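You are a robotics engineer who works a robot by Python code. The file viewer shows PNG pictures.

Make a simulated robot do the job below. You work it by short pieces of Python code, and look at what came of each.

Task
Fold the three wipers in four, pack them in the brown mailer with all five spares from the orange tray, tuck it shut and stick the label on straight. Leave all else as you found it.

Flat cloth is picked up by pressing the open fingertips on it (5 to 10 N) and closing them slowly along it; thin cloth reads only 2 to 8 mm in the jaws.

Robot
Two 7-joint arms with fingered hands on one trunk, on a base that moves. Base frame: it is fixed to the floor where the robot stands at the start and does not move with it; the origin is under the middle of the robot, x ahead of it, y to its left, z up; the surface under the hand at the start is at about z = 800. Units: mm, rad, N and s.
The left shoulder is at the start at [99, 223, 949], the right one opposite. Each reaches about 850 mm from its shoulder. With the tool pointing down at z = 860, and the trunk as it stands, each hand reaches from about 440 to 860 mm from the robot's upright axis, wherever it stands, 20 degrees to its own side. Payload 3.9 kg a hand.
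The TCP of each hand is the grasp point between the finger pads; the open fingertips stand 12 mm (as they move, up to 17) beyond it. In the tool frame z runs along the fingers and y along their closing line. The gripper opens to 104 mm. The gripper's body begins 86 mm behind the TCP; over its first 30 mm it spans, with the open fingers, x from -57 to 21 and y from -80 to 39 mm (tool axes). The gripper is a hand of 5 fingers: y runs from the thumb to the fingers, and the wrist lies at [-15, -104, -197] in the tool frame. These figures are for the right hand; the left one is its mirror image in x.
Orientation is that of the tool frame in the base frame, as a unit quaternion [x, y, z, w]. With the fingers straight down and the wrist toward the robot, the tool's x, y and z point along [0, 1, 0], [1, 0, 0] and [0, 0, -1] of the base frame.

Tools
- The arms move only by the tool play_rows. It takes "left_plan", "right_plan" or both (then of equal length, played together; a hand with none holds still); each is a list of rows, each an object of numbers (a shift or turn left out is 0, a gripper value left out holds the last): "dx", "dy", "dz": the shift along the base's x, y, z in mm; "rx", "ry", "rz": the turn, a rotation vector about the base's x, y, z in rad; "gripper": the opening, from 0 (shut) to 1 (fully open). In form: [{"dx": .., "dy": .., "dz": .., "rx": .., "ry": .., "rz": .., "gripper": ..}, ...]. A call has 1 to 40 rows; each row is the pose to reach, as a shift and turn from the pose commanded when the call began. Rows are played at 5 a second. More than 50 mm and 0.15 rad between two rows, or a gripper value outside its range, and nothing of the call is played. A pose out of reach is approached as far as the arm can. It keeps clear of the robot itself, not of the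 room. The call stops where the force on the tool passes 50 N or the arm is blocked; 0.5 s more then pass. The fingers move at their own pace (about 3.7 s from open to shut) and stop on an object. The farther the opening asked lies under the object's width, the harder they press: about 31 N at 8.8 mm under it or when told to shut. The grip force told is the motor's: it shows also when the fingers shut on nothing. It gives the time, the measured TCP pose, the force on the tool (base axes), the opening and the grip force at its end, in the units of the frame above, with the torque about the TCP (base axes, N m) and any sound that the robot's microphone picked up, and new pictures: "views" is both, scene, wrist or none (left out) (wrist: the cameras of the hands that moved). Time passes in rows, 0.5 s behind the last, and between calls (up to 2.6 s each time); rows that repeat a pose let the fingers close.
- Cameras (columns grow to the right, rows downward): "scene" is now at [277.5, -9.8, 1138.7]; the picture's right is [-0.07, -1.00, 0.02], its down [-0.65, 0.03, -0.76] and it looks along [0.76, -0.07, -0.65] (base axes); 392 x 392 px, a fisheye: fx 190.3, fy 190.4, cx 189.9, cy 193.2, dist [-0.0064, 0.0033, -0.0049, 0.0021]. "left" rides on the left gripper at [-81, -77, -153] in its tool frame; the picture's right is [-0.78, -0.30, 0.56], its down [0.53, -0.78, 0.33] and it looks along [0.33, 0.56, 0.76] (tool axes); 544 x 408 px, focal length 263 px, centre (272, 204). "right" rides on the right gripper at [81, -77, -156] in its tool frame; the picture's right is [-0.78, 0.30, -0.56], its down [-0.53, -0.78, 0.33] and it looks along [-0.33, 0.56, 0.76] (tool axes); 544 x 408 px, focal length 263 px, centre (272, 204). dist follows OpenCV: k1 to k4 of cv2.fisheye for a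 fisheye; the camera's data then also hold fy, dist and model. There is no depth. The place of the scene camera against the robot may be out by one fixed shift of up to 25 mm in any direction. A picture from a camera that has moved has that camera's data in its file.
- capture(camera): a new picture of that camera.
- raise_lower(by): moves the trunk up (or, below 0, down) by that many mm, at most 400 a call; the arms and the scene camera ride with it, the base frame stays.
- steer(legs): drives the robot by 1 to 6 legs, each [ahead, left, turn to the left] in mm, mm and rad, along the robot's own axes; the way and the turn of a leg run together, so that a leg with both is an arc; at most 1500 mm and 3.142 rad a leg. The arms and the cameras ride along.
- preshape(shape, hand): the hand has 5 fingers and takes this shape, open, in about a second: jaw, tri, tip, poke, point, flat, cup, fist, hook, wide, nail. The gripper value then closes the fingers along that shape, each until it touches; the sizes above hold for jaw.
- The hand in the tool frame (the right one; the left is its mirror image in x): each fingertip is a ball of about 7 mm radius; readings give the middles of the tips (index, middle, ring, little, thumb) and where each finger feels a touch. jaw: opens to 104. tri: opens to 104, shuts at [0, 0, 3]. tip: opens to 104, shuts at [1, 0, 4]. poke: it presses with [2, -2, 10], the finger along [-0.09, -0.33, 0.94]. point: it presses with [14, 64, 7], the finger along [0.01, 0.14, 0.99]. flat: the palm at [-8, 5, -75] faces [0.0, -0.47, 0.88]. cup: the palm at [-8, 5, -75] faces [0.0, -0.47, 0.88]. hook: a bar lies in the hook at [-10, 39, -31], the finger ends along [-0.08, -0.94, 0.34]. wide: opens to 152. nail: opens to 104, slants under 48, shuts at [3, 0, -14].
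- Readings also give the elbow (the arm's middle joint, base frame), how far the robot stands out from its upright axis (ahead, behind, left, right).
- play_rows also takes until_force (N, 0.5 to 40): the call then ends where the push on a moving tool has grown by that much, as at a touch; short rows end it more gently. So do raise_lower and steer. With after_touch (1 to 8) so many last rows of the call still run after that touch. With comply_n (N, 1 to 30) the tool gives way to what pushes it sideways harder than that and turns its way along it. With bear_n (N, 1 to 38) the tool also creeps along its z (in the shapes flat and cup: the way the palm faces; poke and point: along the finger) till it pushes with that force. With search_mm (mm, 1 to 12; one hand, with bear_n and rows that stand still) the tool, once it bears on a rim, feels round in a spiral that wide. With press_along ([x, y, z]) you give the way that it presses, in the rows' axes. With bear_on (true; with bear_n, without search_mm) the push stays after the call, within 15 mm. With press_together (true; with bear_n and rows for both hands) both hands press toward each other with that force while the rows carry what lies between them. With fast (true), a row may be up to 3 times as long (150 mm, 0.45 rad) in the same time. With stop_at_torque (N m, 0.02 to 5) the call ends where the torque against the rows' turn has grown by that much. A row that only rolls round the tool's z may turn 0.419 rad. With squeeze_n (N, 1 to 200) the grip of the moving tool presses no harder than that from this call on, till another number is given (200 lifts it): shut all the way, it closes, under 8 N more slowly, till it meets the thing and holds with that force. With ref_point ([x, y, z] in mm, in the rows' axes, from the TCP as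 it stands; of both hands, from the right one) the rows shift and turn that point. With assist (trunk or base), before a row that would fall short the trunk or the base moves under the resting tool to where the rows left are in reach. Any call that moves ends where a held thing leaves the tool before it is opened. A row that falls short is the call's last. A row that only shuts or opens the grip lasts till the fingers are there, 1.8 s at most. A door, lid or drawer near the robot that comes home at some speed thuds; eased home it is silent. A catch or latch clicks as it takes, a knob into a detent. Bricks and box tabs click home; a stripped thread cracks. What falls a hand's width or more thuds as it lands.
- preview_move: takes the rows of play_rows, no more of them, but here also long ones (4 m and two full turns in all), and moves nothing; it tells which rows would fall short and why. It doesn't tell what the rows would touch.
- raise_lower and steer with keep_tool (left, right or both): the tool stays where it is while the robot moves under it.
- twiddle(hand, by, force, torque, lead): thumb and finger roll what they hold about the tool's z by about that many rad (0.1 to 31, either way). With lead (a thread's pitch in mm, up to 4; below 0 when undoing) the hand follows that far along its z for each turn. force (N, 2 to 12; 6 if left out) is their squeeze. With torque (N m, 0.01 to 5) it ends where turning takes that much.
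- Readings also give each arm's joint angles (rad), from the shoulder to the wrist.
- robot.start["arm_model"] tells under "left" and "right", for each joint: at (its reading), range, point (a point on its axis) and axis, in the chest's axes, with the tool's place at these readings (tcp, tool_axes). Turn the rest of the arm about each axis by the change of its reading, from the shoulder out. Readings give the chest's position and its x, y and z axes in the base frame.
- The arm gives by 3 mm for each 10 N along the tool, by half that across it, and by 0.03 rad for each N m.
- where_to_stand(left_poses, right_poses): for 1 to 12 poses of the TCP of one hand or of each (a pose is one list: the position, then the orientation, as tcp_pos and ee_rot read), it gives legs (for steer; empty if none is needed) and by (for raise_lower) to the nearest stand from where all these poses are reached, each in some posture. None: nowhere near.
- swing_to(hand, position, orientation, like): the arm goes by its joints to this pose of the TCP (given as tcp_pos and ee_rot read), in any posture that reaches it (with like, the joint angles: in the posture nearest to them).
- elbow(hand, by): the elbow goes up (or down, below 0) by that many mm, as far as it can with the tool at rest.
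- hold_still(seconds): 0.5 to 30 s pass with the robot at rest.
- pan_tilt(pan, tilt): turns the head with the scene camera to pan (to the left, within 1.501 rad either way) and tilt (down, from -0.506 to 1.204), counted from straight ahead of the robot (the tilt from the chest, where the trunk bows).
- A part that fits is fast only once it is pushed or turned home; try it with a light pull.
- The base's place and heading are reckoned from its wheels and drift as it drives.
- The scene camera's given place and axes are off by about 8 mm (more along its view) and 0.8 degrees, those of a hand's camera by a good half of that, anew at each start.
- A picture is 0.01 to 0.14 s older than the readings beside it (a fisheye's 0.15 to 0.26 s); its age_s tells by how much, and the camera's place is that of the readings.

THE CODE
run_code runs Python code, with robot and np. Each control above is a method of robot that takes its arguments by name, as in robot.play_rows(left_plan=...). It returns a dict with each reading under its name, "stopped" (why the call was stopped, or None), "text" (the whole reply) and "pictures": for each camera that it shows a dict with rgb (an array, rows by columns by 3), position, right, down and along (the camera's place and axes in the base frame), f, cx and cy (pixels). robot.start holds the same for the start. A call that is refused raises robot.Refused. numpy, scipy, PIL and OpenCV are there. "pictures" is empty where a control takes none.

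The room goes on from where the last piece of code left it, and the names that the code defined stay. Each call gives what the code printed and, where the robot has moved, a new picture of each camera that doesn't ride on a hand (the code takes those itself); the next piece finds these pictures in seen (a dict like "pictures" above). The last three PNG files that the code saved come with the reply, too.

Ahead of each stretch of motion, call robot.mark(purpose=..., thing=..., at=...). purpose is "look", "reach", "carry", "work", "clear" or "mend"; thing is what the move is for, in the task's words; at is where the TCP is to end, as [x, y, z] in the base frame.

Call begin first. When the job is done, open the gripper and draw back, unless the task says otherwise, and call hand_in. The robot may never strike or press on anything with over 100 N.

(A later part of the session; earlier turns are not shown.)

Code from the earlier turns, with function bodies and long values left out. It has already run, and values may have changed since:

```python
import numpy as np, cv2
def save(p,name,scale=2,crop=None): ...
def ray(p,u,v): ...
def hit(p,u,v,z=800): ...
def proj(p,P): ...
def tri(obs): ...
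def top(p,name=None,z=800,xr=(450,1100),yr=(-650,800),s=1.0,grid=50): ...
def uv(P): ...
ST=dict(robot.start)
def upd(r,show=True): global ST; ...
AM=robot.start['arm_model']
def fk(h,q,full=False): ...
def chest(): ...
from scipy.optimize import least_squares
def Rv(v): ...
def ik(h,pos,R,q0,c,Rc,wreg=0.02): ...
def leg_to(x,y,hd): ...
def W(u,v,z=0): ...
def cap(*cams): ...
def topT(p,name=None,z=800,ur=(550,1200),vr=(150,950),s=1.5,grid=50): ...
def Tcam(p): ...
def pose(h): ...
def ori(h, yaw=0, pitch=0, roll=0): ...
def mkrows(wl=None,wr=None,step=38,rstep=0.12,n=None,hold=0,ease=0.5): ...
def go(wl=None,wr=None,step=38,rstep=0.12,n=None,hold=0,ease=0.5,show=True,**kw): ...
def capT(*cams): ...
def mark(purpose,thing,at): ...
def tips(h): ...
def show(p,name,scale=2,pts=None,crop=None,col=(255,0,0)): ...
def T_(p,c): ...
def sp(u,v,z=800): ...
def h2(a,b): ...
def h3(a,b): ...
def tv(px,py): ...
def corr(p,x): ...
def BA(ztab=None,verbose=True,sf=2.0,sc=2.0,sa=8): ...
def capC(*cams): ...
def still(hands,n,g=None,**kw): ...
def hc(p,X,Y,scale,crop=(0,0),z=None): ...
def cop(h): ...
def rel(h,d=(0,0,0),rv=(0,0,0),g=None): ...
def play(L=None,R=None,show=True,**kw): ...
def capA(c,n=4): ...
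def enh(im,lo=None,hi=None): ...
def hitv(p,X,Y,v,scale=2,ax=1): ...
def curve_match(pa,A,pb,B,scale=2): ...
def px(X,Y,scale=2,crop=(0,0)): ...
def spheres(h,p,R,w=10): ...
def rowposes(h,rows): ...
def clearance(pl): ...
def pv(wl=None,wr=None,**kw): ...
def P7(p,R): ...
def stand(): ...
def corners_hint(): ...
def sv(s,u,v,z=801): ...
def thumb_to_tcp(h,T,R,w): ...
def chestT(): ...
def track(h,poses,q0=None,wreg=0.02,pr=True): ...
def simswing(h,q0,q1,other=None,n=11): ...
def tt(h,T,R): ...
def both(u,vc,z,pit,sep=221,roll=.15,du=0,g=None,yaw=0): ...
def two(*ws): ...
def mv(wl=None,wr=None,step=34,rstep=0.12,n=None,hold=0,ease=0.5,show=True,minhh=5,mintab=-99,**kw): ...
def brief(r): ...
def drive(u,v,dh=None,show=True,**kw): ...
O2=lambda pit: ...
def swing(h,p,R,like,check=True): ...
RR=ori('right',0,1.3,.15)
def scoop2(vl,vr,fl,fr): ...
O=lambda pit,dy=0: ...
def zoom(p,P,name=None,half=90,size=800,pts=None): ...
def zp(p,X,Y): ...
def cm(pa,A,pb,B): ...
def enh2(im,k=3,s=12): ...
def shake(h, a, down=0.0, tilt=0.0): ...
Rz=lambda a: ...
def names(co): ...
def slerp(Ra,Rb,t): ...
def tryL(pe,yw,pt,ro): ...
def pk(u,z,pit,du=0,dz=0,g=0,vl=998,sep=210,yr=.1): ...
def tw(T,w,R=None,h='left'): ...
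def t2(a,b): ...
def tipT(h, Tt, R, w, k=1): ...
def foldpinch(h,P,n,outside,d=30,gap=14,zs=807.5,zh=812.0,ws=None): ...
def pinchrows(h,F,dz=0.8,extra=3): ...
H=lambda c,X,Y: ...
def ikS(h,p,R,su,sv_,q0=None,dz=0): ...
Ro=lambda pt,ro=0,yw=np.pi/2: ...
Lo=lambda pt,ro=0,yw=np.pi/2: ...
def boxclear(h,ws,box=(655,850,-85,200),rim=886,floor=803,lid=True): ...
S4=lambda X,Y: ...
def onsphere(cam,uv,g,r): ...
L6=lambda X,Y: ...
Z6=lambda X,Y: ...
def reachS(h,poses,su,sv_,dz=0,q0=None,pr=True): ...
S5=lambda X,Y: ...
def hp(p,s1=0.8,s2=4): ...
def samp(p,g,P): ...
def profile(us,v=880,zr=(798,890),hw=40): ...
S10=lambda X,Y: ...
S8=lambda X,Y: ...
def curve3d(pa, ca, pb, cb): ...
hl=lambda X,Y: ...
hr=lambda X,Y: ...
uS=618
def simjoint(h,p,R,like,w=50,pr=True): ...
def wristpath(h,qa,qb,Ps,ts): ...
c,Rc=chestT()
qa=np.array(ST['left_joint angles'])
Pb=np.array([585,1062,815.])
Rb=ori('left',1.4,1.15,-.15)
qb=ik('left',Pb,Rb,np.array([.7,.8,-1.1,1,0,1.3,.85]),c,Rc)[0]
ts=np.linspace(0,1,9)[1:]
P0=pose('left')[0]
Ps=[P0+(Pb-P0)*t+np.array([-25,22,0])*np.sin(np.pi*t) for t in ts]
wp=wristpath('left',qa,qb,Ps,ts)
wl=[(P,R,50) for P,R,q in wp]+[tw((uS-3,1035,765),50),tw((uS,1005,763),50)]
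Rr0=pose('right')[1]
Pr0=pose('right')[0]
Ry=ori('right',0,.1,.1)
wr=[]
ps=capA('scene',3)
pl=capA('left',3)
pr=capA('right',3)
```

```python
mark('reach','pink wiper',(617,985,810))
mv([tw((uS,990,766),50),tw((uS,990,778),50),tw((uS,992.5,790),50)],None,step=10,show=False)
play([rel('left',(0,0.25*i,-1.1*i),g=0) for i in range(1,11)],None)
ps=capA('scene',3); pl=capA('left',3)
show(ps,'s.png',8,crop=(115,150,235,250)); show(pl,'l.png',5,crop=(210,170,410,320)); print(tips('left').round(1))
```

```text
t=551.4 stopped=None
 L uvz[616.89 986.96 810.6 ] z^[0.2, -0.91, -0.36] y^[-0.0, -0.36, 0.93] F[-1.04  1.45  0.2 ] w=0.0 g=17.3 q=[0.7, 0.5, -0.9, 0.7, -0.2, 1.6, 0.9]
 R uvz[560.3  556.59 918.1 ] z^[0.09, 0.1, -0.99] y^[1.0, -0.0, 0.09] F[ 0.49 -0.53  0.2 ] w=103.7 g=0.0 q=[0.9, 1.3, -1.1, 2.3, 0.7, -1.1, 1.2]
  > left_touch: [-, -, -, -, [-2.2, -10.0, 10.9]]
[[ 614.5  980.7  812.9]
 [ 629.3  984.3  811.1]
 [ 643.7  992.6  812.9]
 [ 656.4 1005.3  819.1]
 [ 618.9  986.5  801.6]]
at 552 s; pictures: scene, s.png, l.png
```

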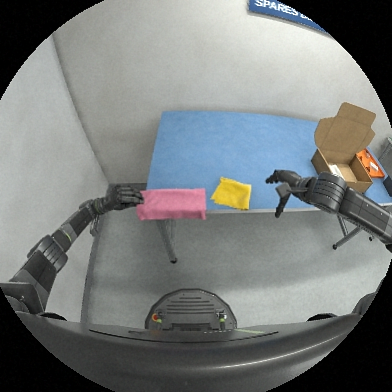

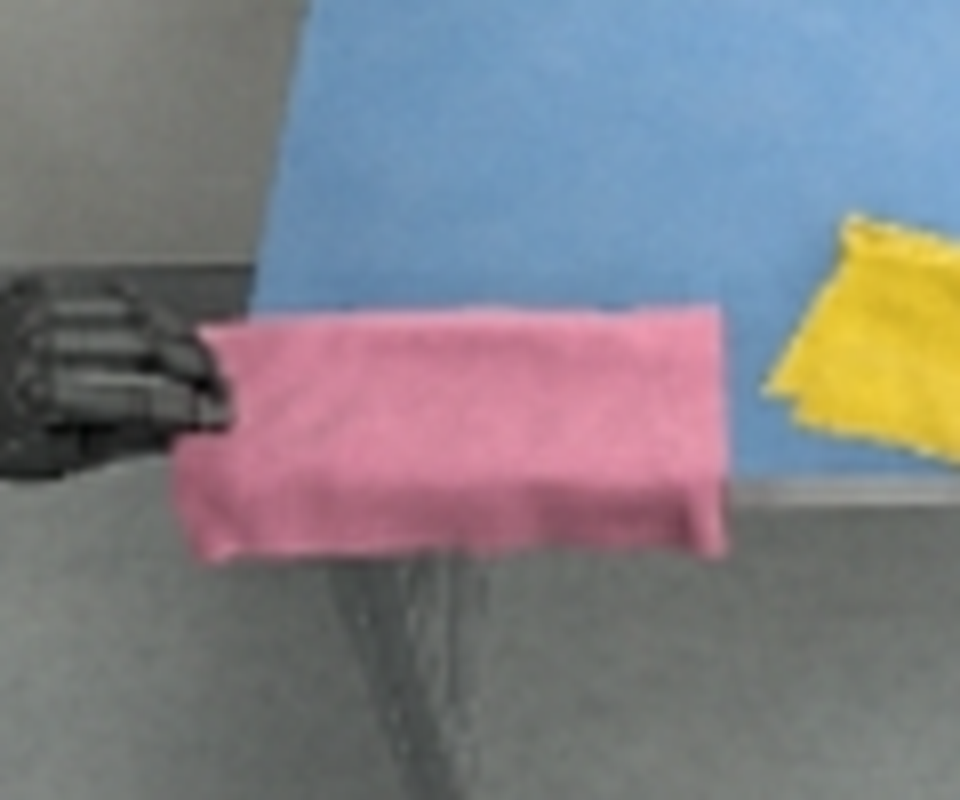

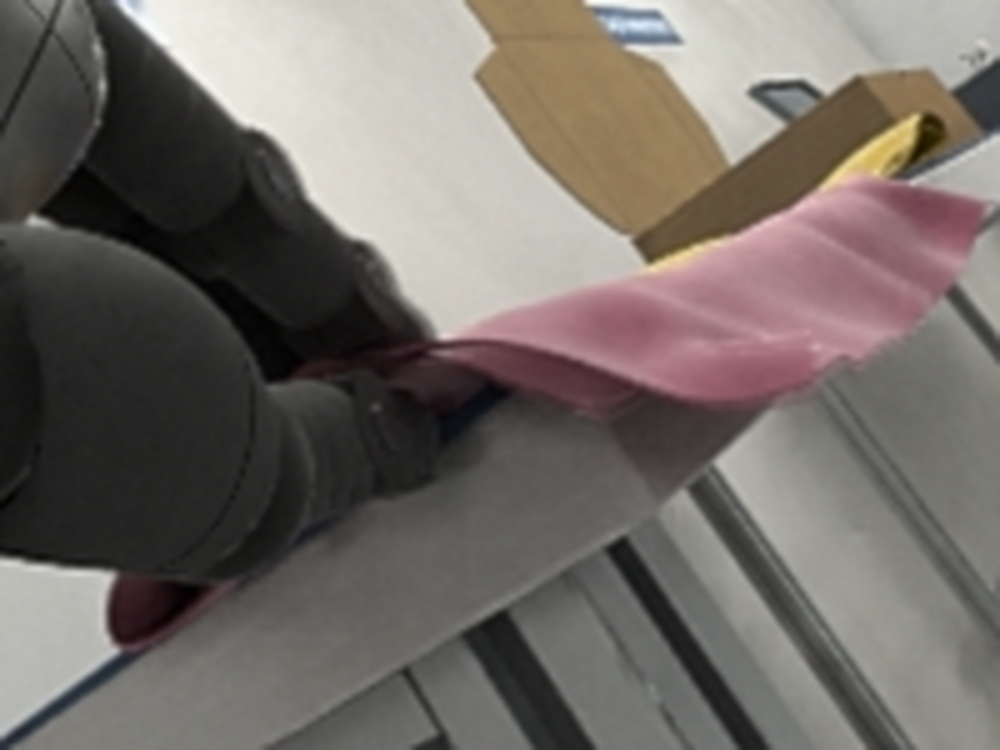

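```python
uF=618
wl=[((uF,986,826),Lo(1.15,-.18),0),((uF,964,860),Lo(.95,-.14),0),((uF,927,888),Lo(.6,-.1),0),((uF,880,894),Lo(.25,-.06),0),((uF,835,875),Lo(-.1,-.04),0),((uF,789,837),Lo(-.35,-.02),0)]
mark('work','pink wiper',wl[-1][0])
mv(wl,None,step=20,rstep=.1)
ps=capA('scene',3); pl=capA('left',3); pr=capA('right',3)
show(ps,'s.png',8,crop=(115,150,235,250)); show(pl,'l.png',2); show(pr,'r.png',2)
```

```text
18 rows hand-hand (154, 17, 0, 0)  table (np.float64(23.0), 17, 'left', 12)
t=556.4 stopped=None
 L uvz[618.36 787.71 835.9 ] z^[0.02, 0.34, -0.94] y^[-0.0, -0.94, -0.34] F[-0.79  0.48  0.2 ] w=0.0 g=14.2 q=[1.5, 0.2, -1.9, 1.3, -1.4, 1.0, 2.6]
 R uvz[560.94 555.78 917.6 ] z^[0.09, 0.1, -0.99] y^[1.0, -0.0, 0.09] F[ 0.41 -0.64  0.1 ] w=103.7 g=0.1 q=[0.9, 1.3, -1.1, 2.3, 0.7, -1.1, 1.2]
at 557 s; pictures: scene, s.png, l.png, r.png
```

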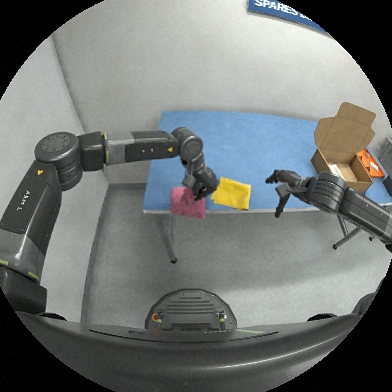

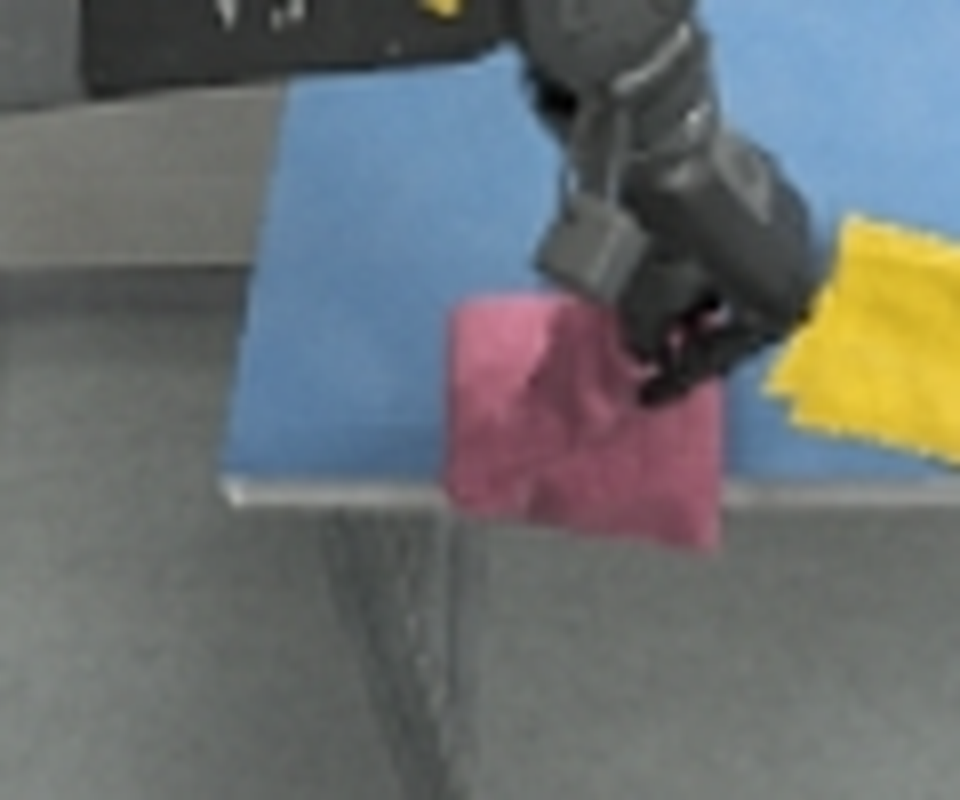

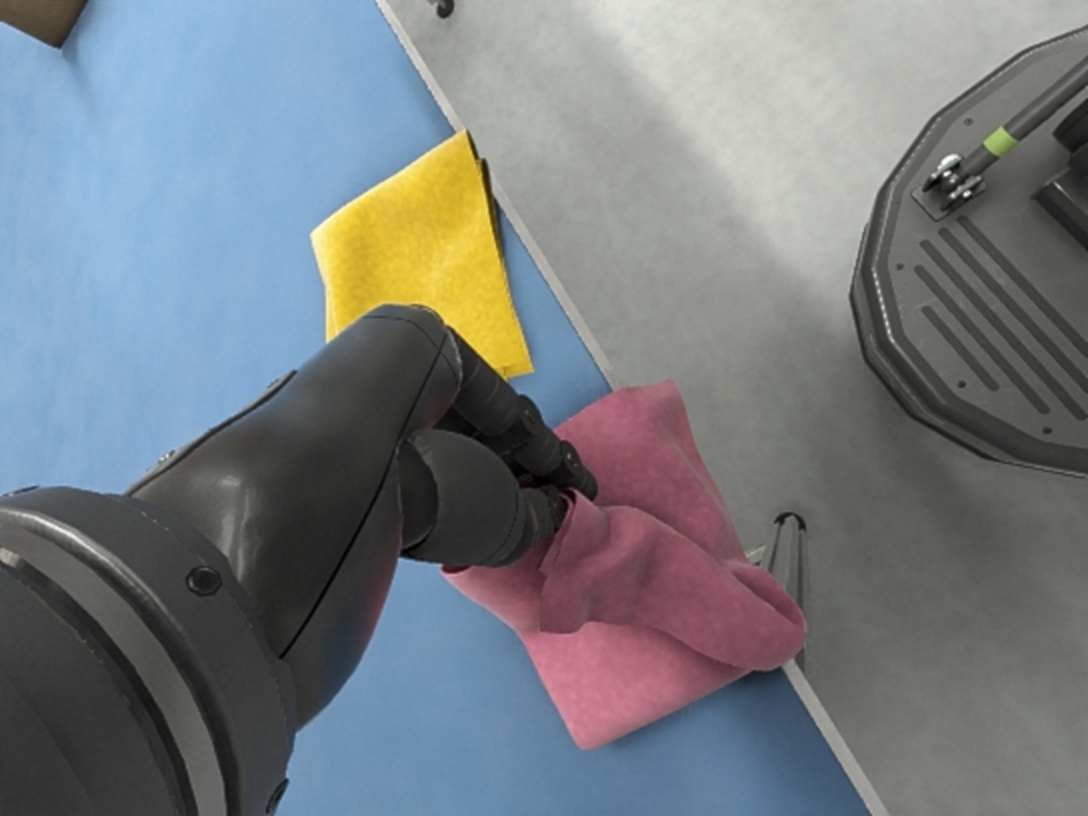

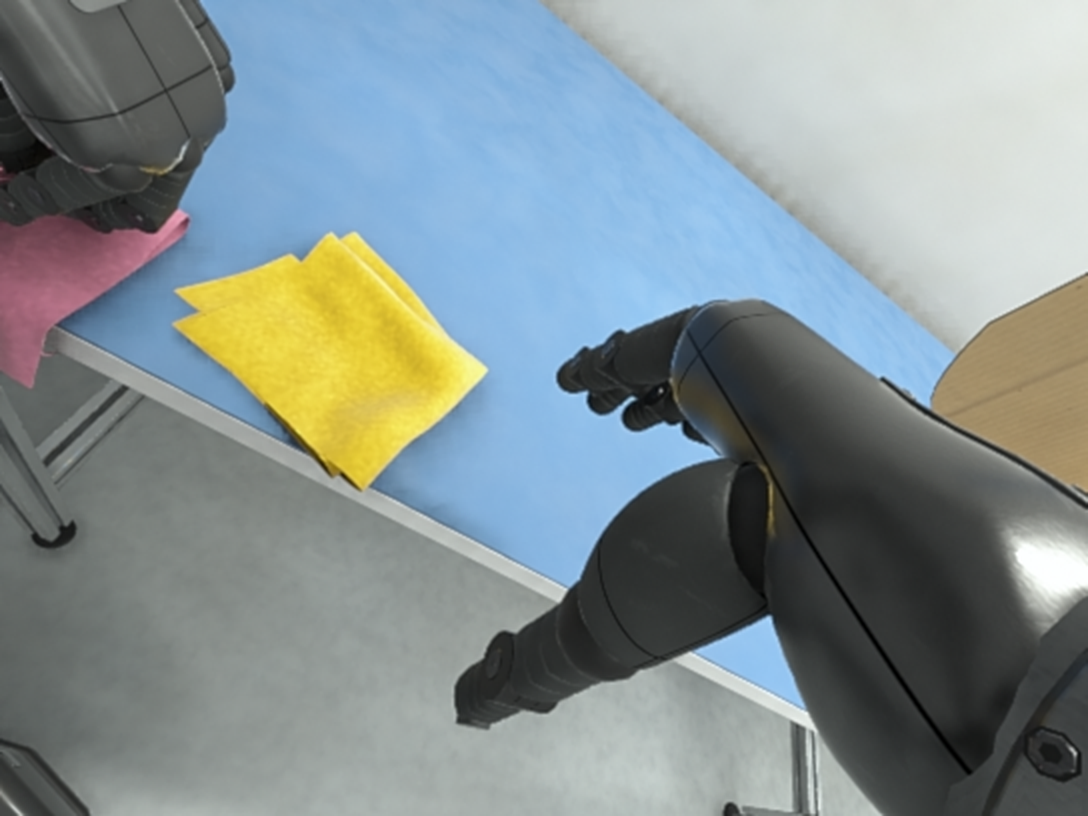

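```python
pl=capA('left',6); ps=capA('scene',6)
show(pl,'l.png',5,crop=(210,180,420,385)); show(ps,'s.png',16,crop=(162,175,222,228))
top(pl,'t.png',820,(530,700),(730,910),5,20)
```

```text
at 557 s; pictures: l.png, s.png, t.png
```

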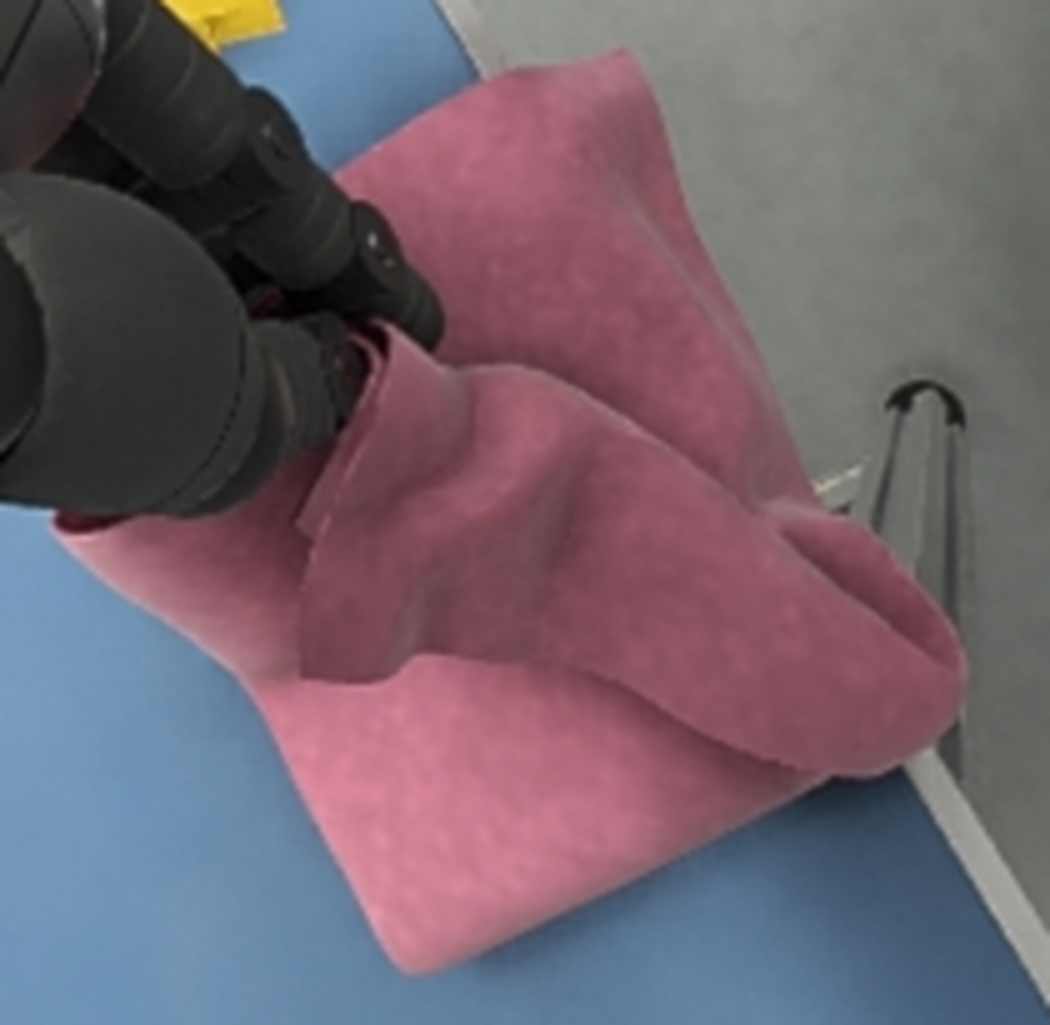

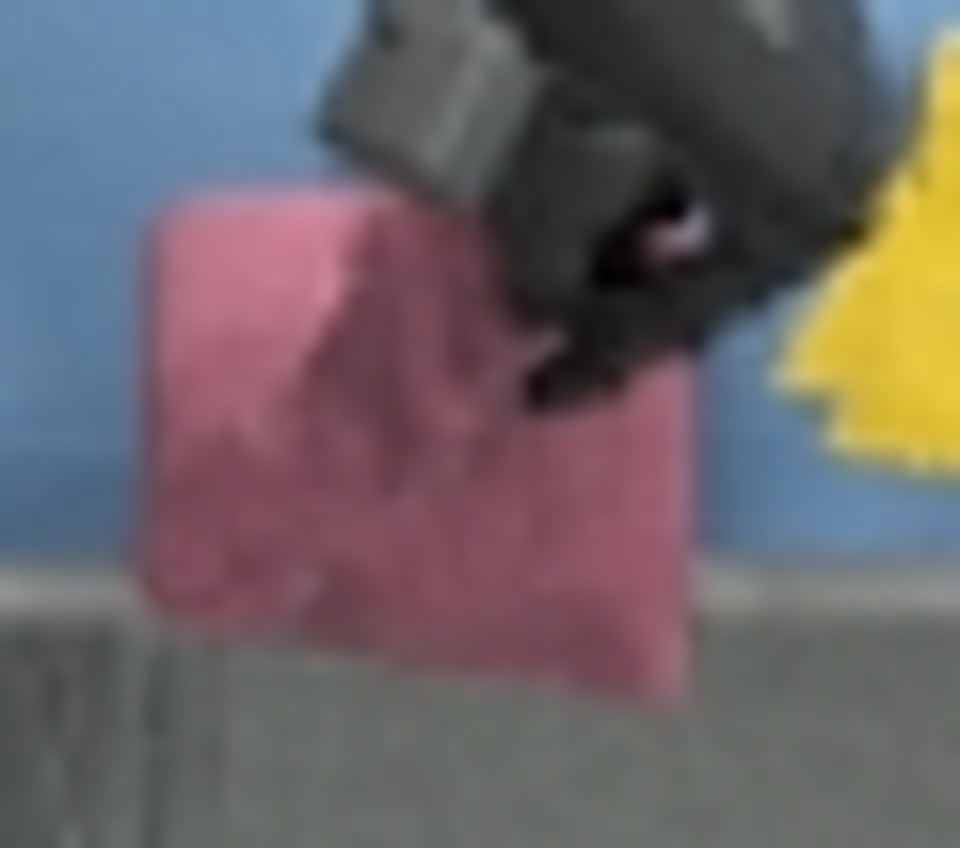

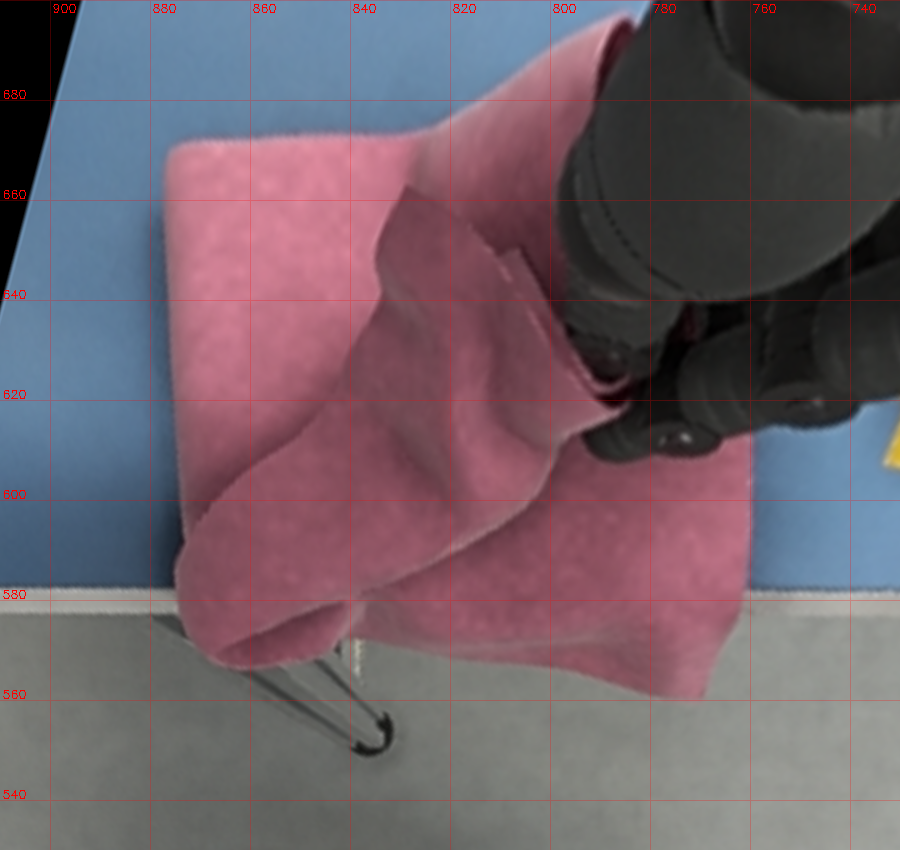

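```python
mark('work','pink wiper',(616,775,831))
mv([((616,775,831),Lo(-.66,-.12),0)],None,rstep=.1,show=False)
pl0_=capA('left',3)
still(['left'],3,g=22)
ps=capA('scene',4); pl=capA('left',4); pr=capA('right',3)
show(pl0_,'l0.png',4,crop=(200,160,440,400)); show(pl,'l.png',4,crop=(200,160,440,400)); show(ps,'s.png',16,crop=(162,175,222,228)); print(tips('left').round())
```

```text
t=560.5 stopped=None
 L uvz[616.36 774.83 831.2 ] z^[0.12, 0.61, -0.78] y^[0.0, -0.79, -0.61] F[0.04 0.41 0.2 ] w=22.6 g=0.1 q=[1.6, -0.1, -2.0, 1.1, -1.6, 1.2, 2.7]
 R uvz[560.95 555.68 917.7 ] z^[0.09, 0.1, -0.99] y^[1.0, -0.0, 0.09] F[ 0.37 -0.45  0.  ] w=103.7 g=0.0 q=[0.9, 1.3, -1.1, 2.3, 0.7, -1.1, 1.2]
  > left_mean force: [0.11, 0.47, 0.19]
  > right_mean force: [0.46, -0.58, 0.09]
[[611. 764. 816.]
 [628. 762. 819.]
 [643. 758. 823.]
 [658. 748. 832.]
 [617. 792. 841.]]
at 560 s; pictures: scene, l0.png, l.png, s.png
```

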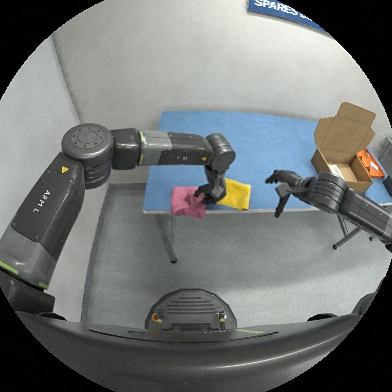

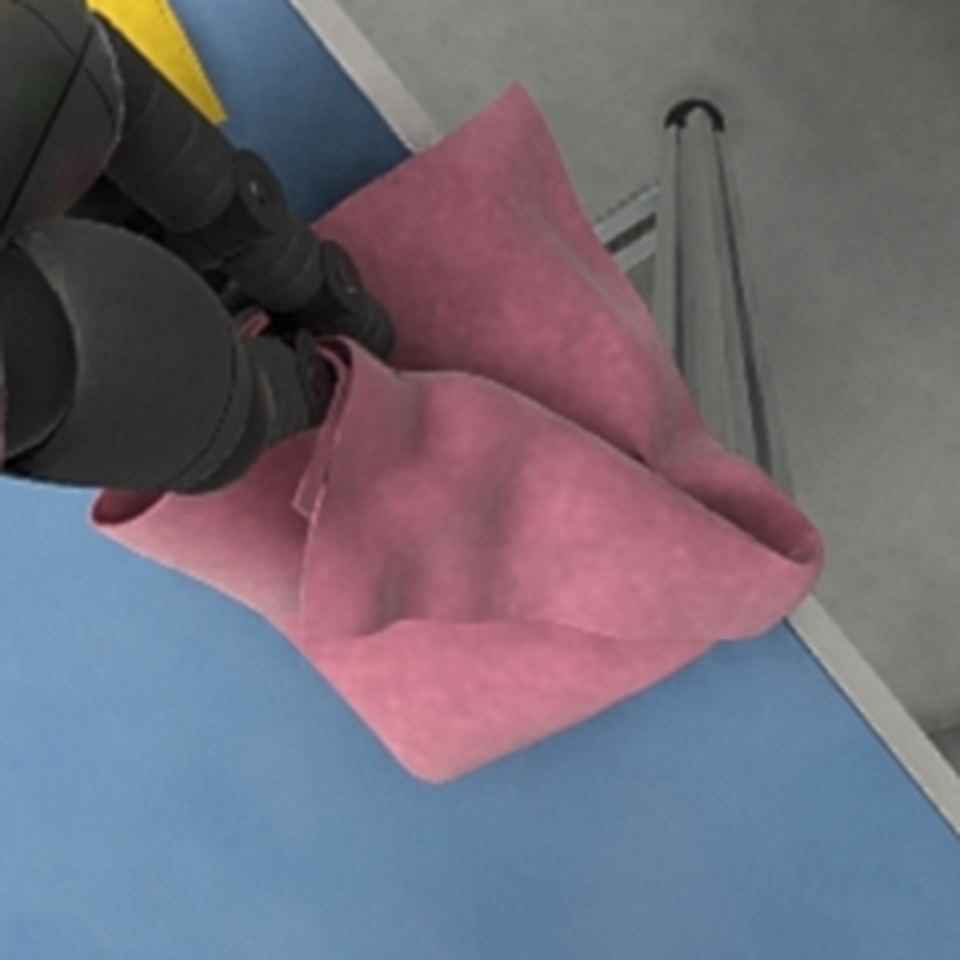

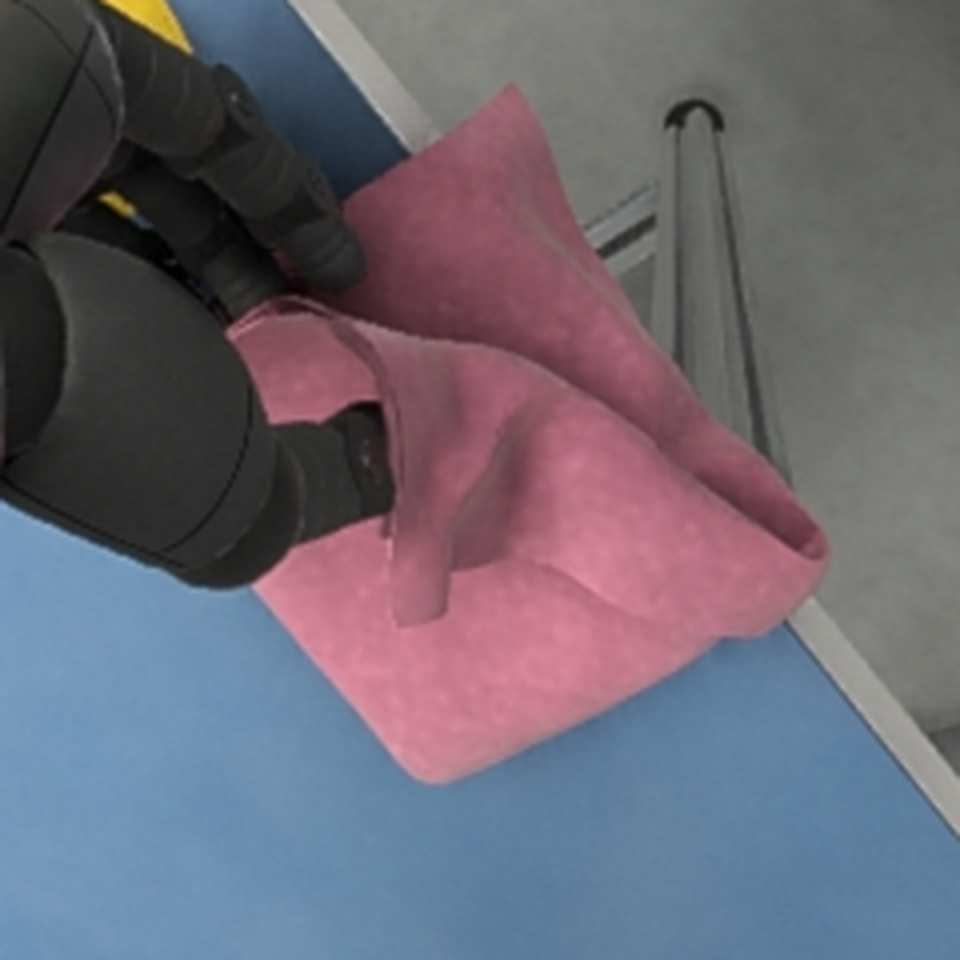

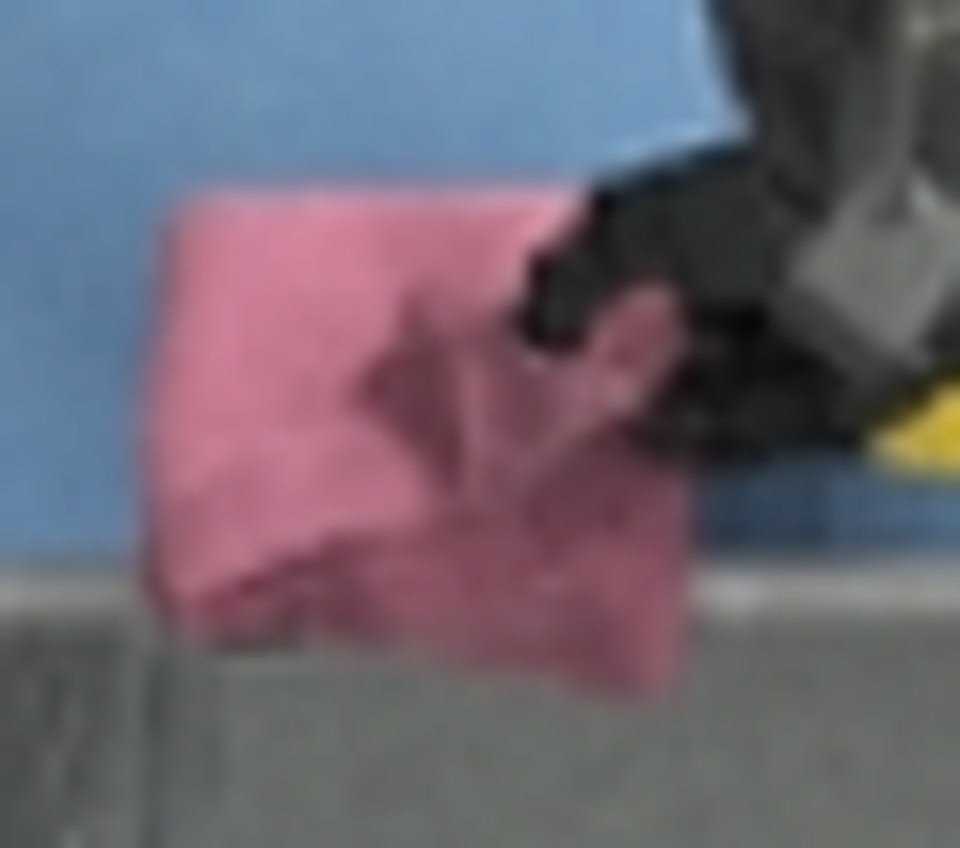

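```python
Ra=Lo(-.4,-.12); Rb=Lo(-.25,-.12)
wl=[tw((615,793,843),38,Ra),tw((590,793,840),42,Rb),tw((560,788,832),42,Rb),tw((528,784,830),42,Rb)]
mark('mend','pink wiper',wl[-1][0])
mv(wl,None,step=11,rstep=.07)
ps=capA('scene',4); pl=capA('left',4); pr=capA('right',3)
show(pr,'r.png',2); show(pl,'l.png',2); show(ps,'s.png',16,crop=(162,175,222,228)); print(tips('left').round())
```

```text
13 rows hand-hand (102, 0, 0, 0)  table (np.float64(5.5), 0, 'left', 12)
t=563.4 stopped=None
 L uvz[527.35 755.79 825.9 ] z^[0.12, 0.24, -0.96] y^[-0.0, -0.97, -0.25] F[ 0.07  0.21 -0.1 ] w=41.5 g=0.1 q=[1.3, 0.3, -1.7, 1.7, -1.9, 1.0, 3.0]
 R uvz[560.63 555.83 917.6 ] z^[0.09, 0.1, -0.99] y^[1.0, -0.0, 0.09] F[ 0.56 -0.32  0.2 ] w=103.7 g=0.1 q=[0.9, 1.3, -1.1, 2.3, 0.7, -1.1, 1.2]
[[521. 730. 815.]
 [539. 729. 817.]
 [554. 727. 822.]
 [568. 723. 835.]
 [528. 784. 830.]]
at 563 s; pictures: scene, r.png, l.png, s.png
```

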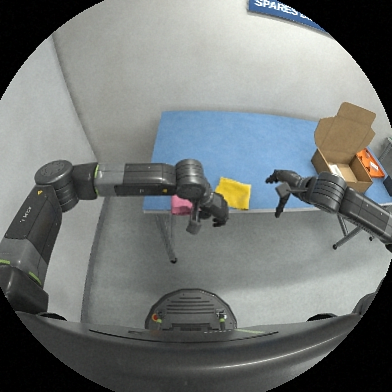

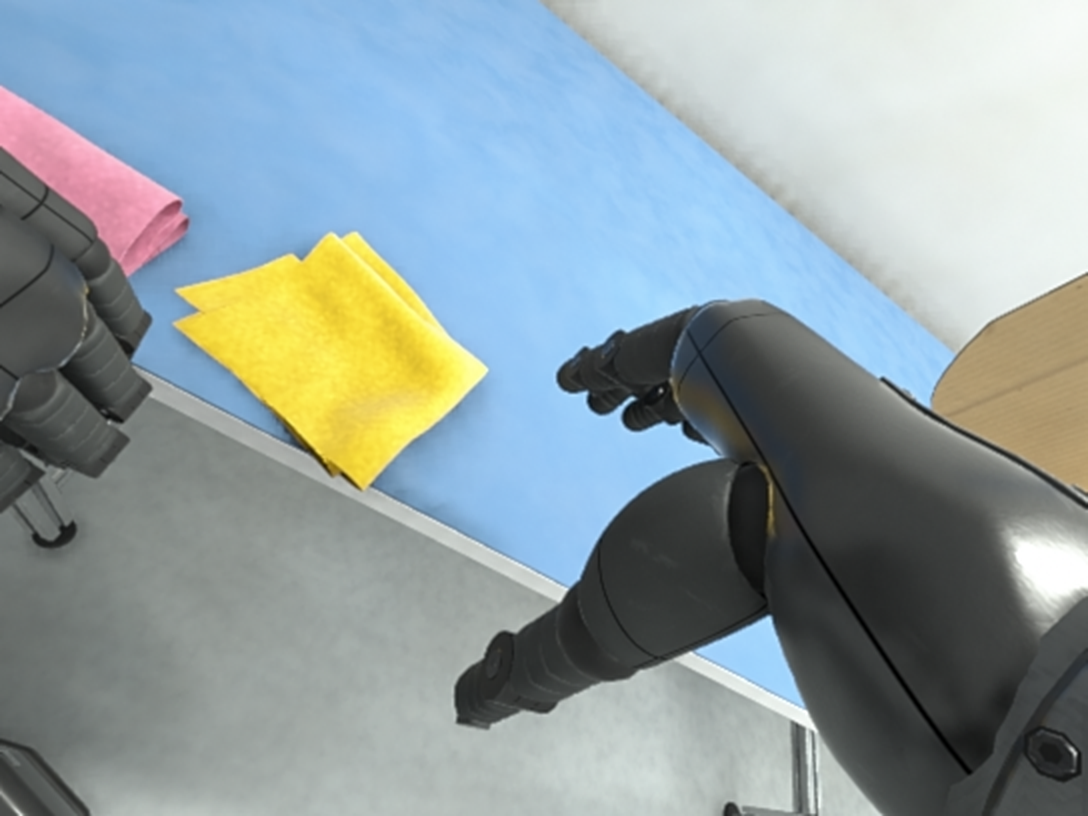

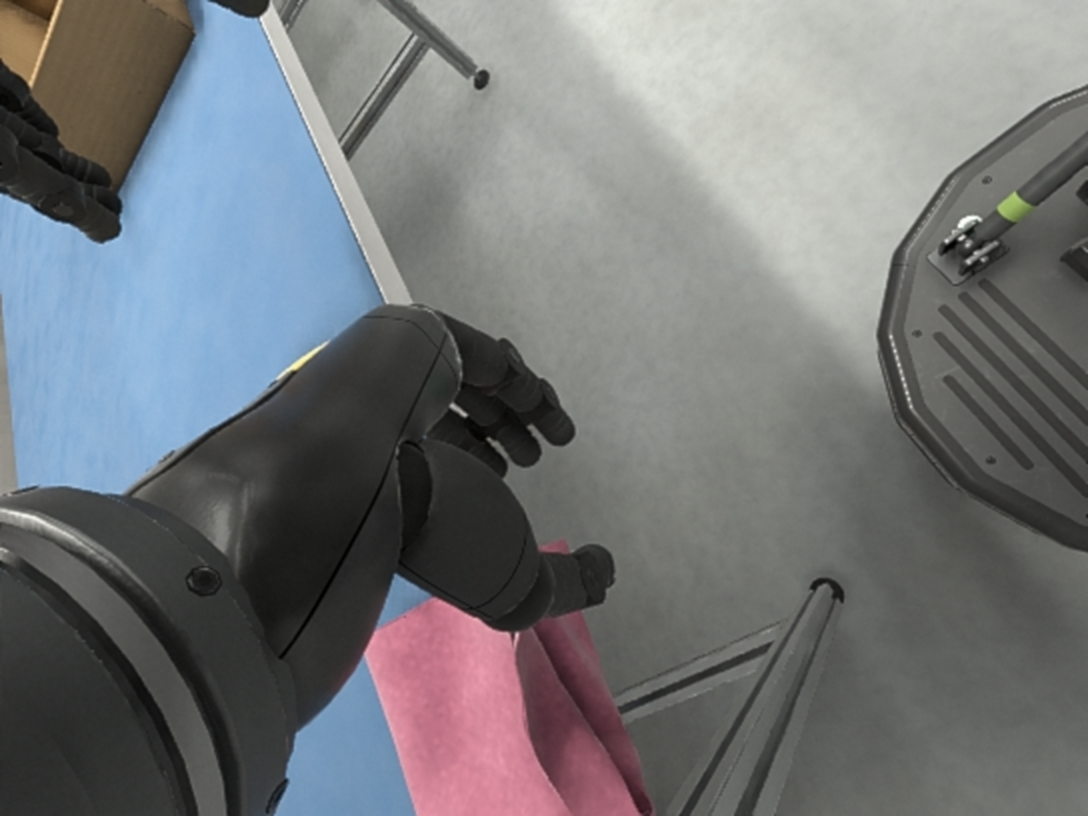

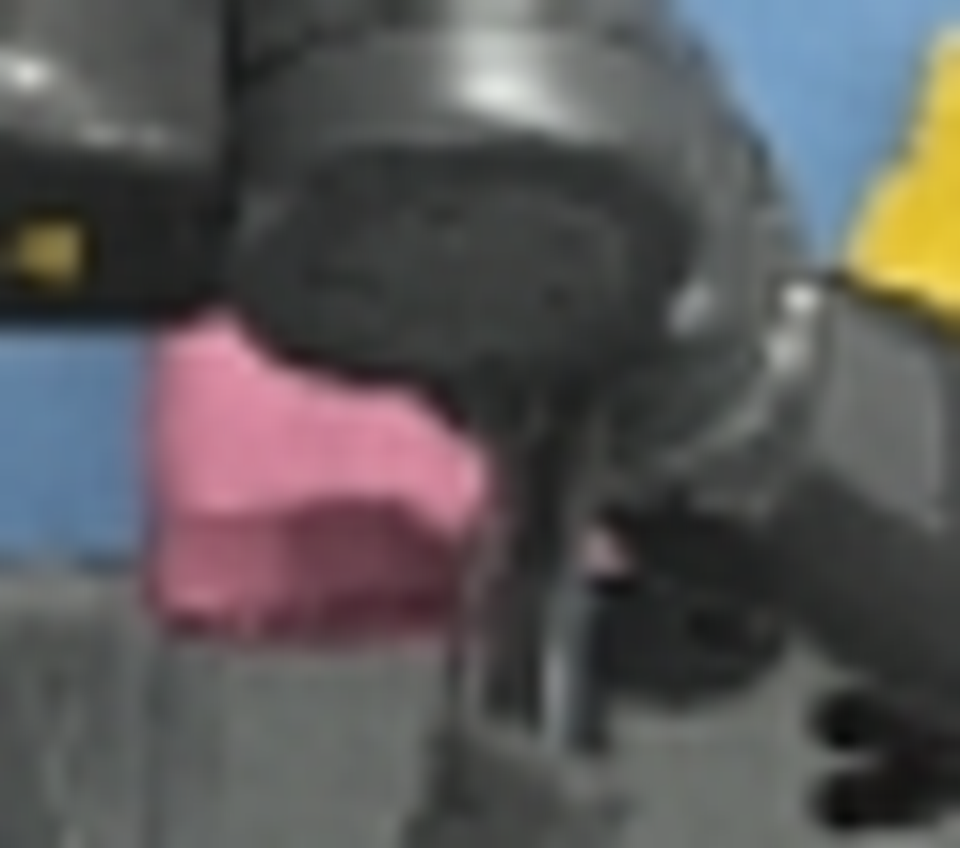

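```python
print(np.round(RR,2)); print(np.round(ori('right',0,1.3,.15),2))
Rl0=pose('left')[1]; Rr0=pose('right')[1]
RP=ori('left',1.0,.5,0)
wl=[((495,772,832),Lo(-.2,-.12),42),((480,850,880),slerp(Lo(-.2,-.12),RP,.3),42),((500,980,940),slerp(Lo(-.2,-.12),RP,.75),42),((520,1060,960),RP,42)]
wr=[((552,560,916),slerp(Rr0,RR,.08),80),((525,585,890),slerp(Rr0,RR,.35),62),((505,660,840),slerp(Rr0,RR,.72),62),((505,745,815),RR,62)]
pv(wl,wr,step=30,rstep=.1); track('left',wl); track('right',wr)
```

```text
[[-0.14  0.27  0.95]
 [ 0.99  0.    0.15]
 [ 0.04  0.96 -0.26]]
[[-0.14  0.27  0.95]
 [ 0.99  0.    0.15]
 [ 0.04  0.96 -0.26]]
14 rows: every row is in reach || hand-hand (121, 0, 3, 0)  table (np.float64(42.3), 0, 'left', 15)
0 [0.83, 0.28, -1.13, 1.87, -2.23, 1.44, 2.82] e=0,0.00 elbow [ 393. 1111.  961.]
1 [0.53, 0.47, -0.7, 2.2, -2.2, 1.48, 2.77] e=0,0.00 elbow [ 311. 1175.  923.]
2 [0.2, 0.96, -0.2, 2.26, -1.68, 1.03, 2.63] e=0,0.00 elbow [ 207. 1301.  992.]
3 [-0.08, 1.53, -0.19, 2.11, -0.68, 0.46, 1.91] e=0,0.00 elbow [ 172. 1362. 1158.]
0 [0.73, 1.31, -1.0, 2.38, 0.5, -1.06, 1.26] e=0,0.00 elbow [ 238.  277. 1108.]
1 [0.07, 1.21, -0.72, 2.46, -0.33, -0.99, 1.52] e=0,0.00 elbow [ 185.  288. 1048.]
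2 [-0.11, 0.81, -0.94, 2.14, -1.43, -0.99, 1.9] e=0,0.00 elbow [142. 362. 941.]
3 [0.09, 0.52, -1.23, 1.71, -1.88, -1.27, 2.13] e=0,0.00 elbow [187. 442. 885.]
at 563 s; pictures: scene
```

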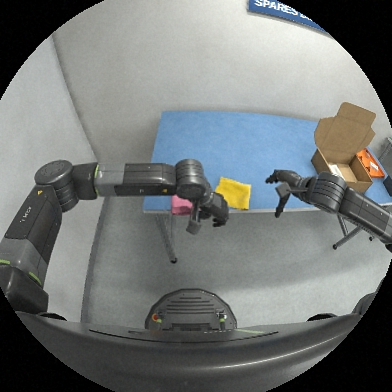

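```python
mark('reach','pink wiper',(505,745,815))
mv(wl,wr,step=30,rstep=.1)
ps=capA('scene',4); pl=capA('left',4); pr=capA('right',4)
show(pr,'r.png',2); show(pl,'l.png',2); show(ps,'s.png',10,crop=(160,165,260,235))
```

```text
14 rows hand-hand (121, 0, 3, 0)  table (np.float64(42.3), 0, 'left', 15)
t=567.5 stopped=None
 L uvz[ 518.92 1059.75  959.9 ] z^[0.26, -0.4, -0.88] y^[0.48, -0.74, 0.48] F[-0.03  0.2  -0.1 ] w=41.5 g=0.1 q=[0.3, 1.6, -0.6, 2.1, -0.6, 0.4, 1.9]
 R uvz[505.36 745.1  815.1 ] z^[0.95, 0.15, -0.26] y^[0.26, 0.0, 0.97] F[-1.88  1.02 -1.4 ] w=61.9 g=0.1 q=[0.3, 0.6, -1.5, 1.7, -1.7, -1.4, 2.1]
at 567 s; pictures: scene, r.png, l.png, s.png
```

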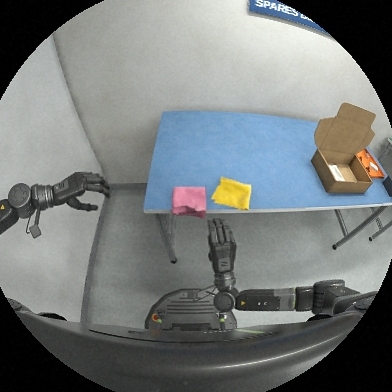

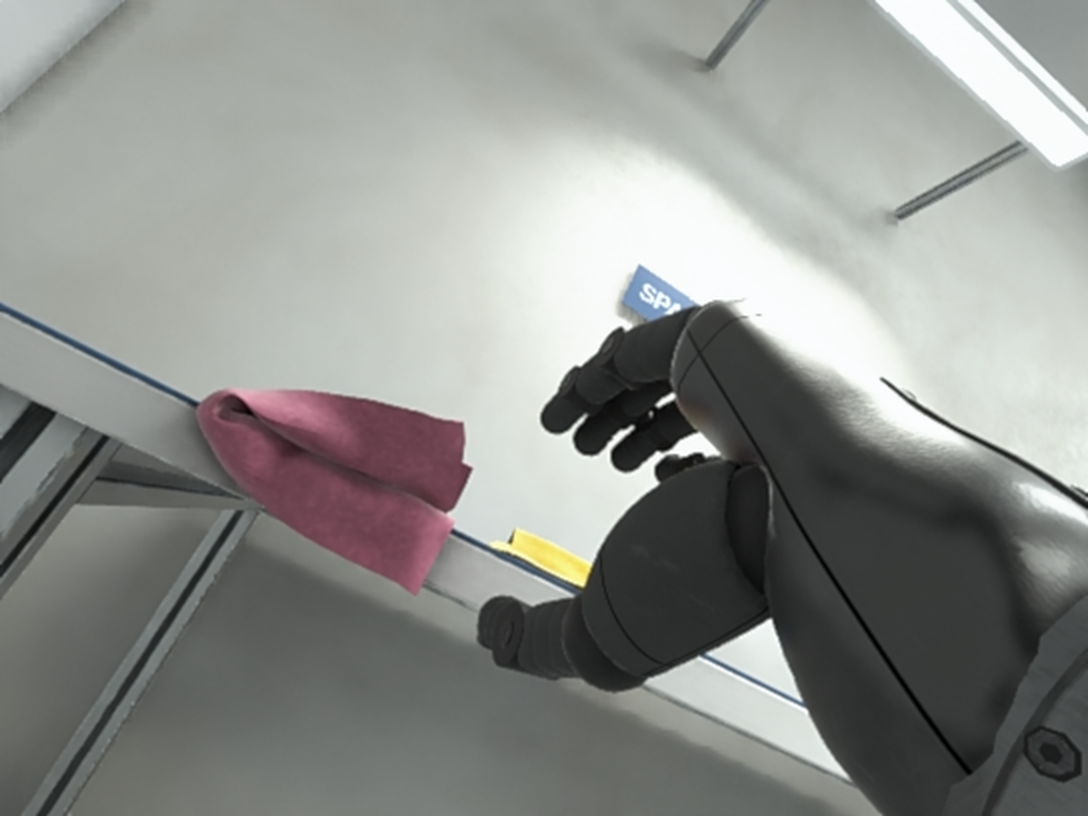

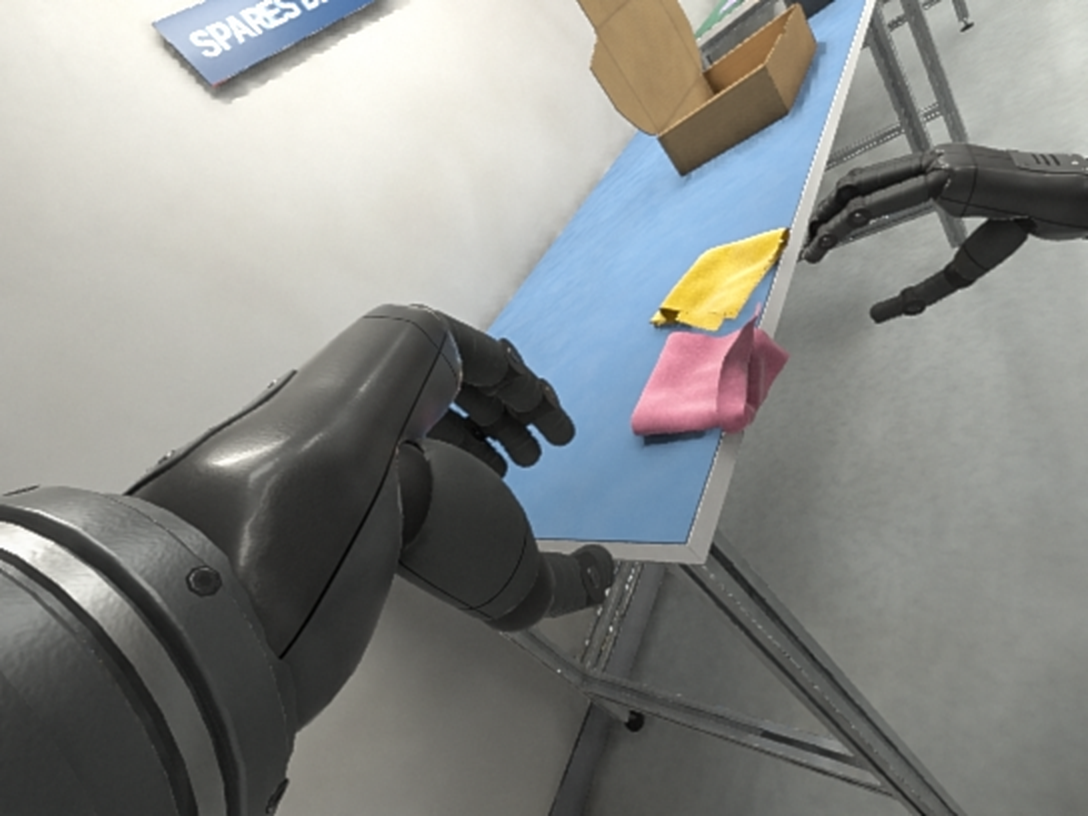

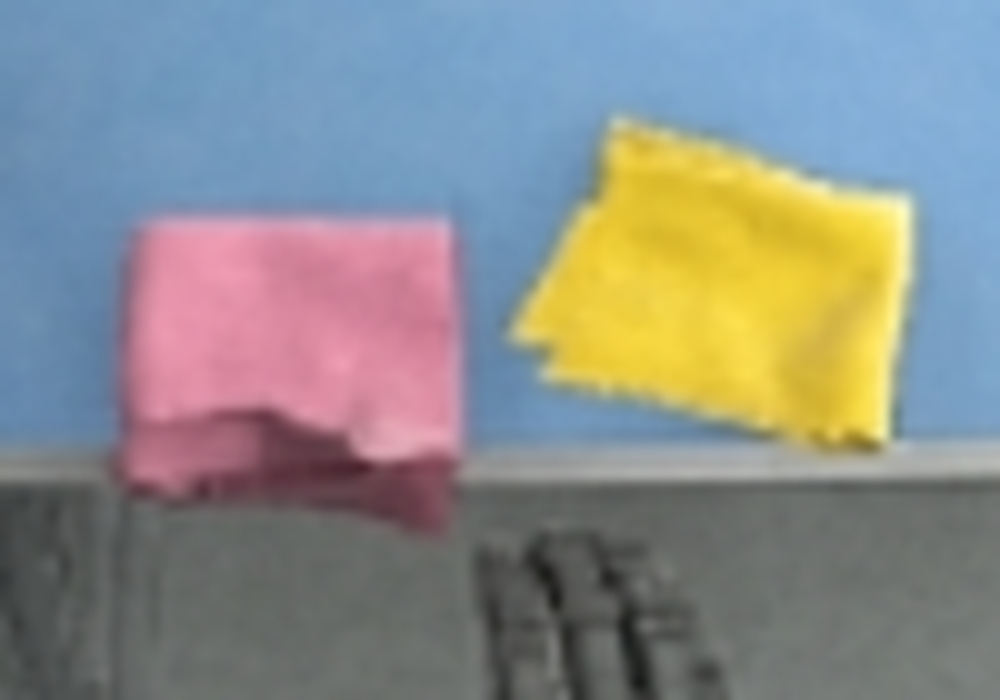

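```python
S10=lambda X,Y:(ps,160+(X+.5)/10-.5,165+(Y+.5)/10-.5)
up=[(130,420),(200,415),(265,408),(320,432),(375,460),(455,457)]
print('upper hem',curve3d(hr,[(235,389),(280,389),(330,393),(400,407),(463,422)],S10,up))
lo_=[(120,480),(160,497),(230,503),(330,510),(400,527),(445,535)]
print('lower hem',curve3d(hr,[(215,455),(260,505),(320,546),(380,577),(416,594)],S10,lo_))
show(pr,'r.png',6,crop=(85,180,255,310)); show(pl,'l.png',9,crop=(305,140,405,230))
```

```text
upper hem [(array([593.6, 872.4, 811.1]), 0.61), (array([589.5, 856.5, 819.8]), 0.07), (array([586. , 836.7, 828.3]), 0.05), (array([573.2, 806. , 835.5]), 0.05), (array([560. , 778.6, 840.4]), 0.02)]
lower hem [(array([579.6, 860.9, 782.1]), 0.02), (array([583. , 835.7, 771.7]), 0.07), (array([583.3, 805.8, 766.9]), 0.09), (array([576.1, 777.1, 766.1]), 0.01), (array([572.5, 760.8, 766.2]), 0.58)]
at 567 s; pictures: r.png, l.png
```

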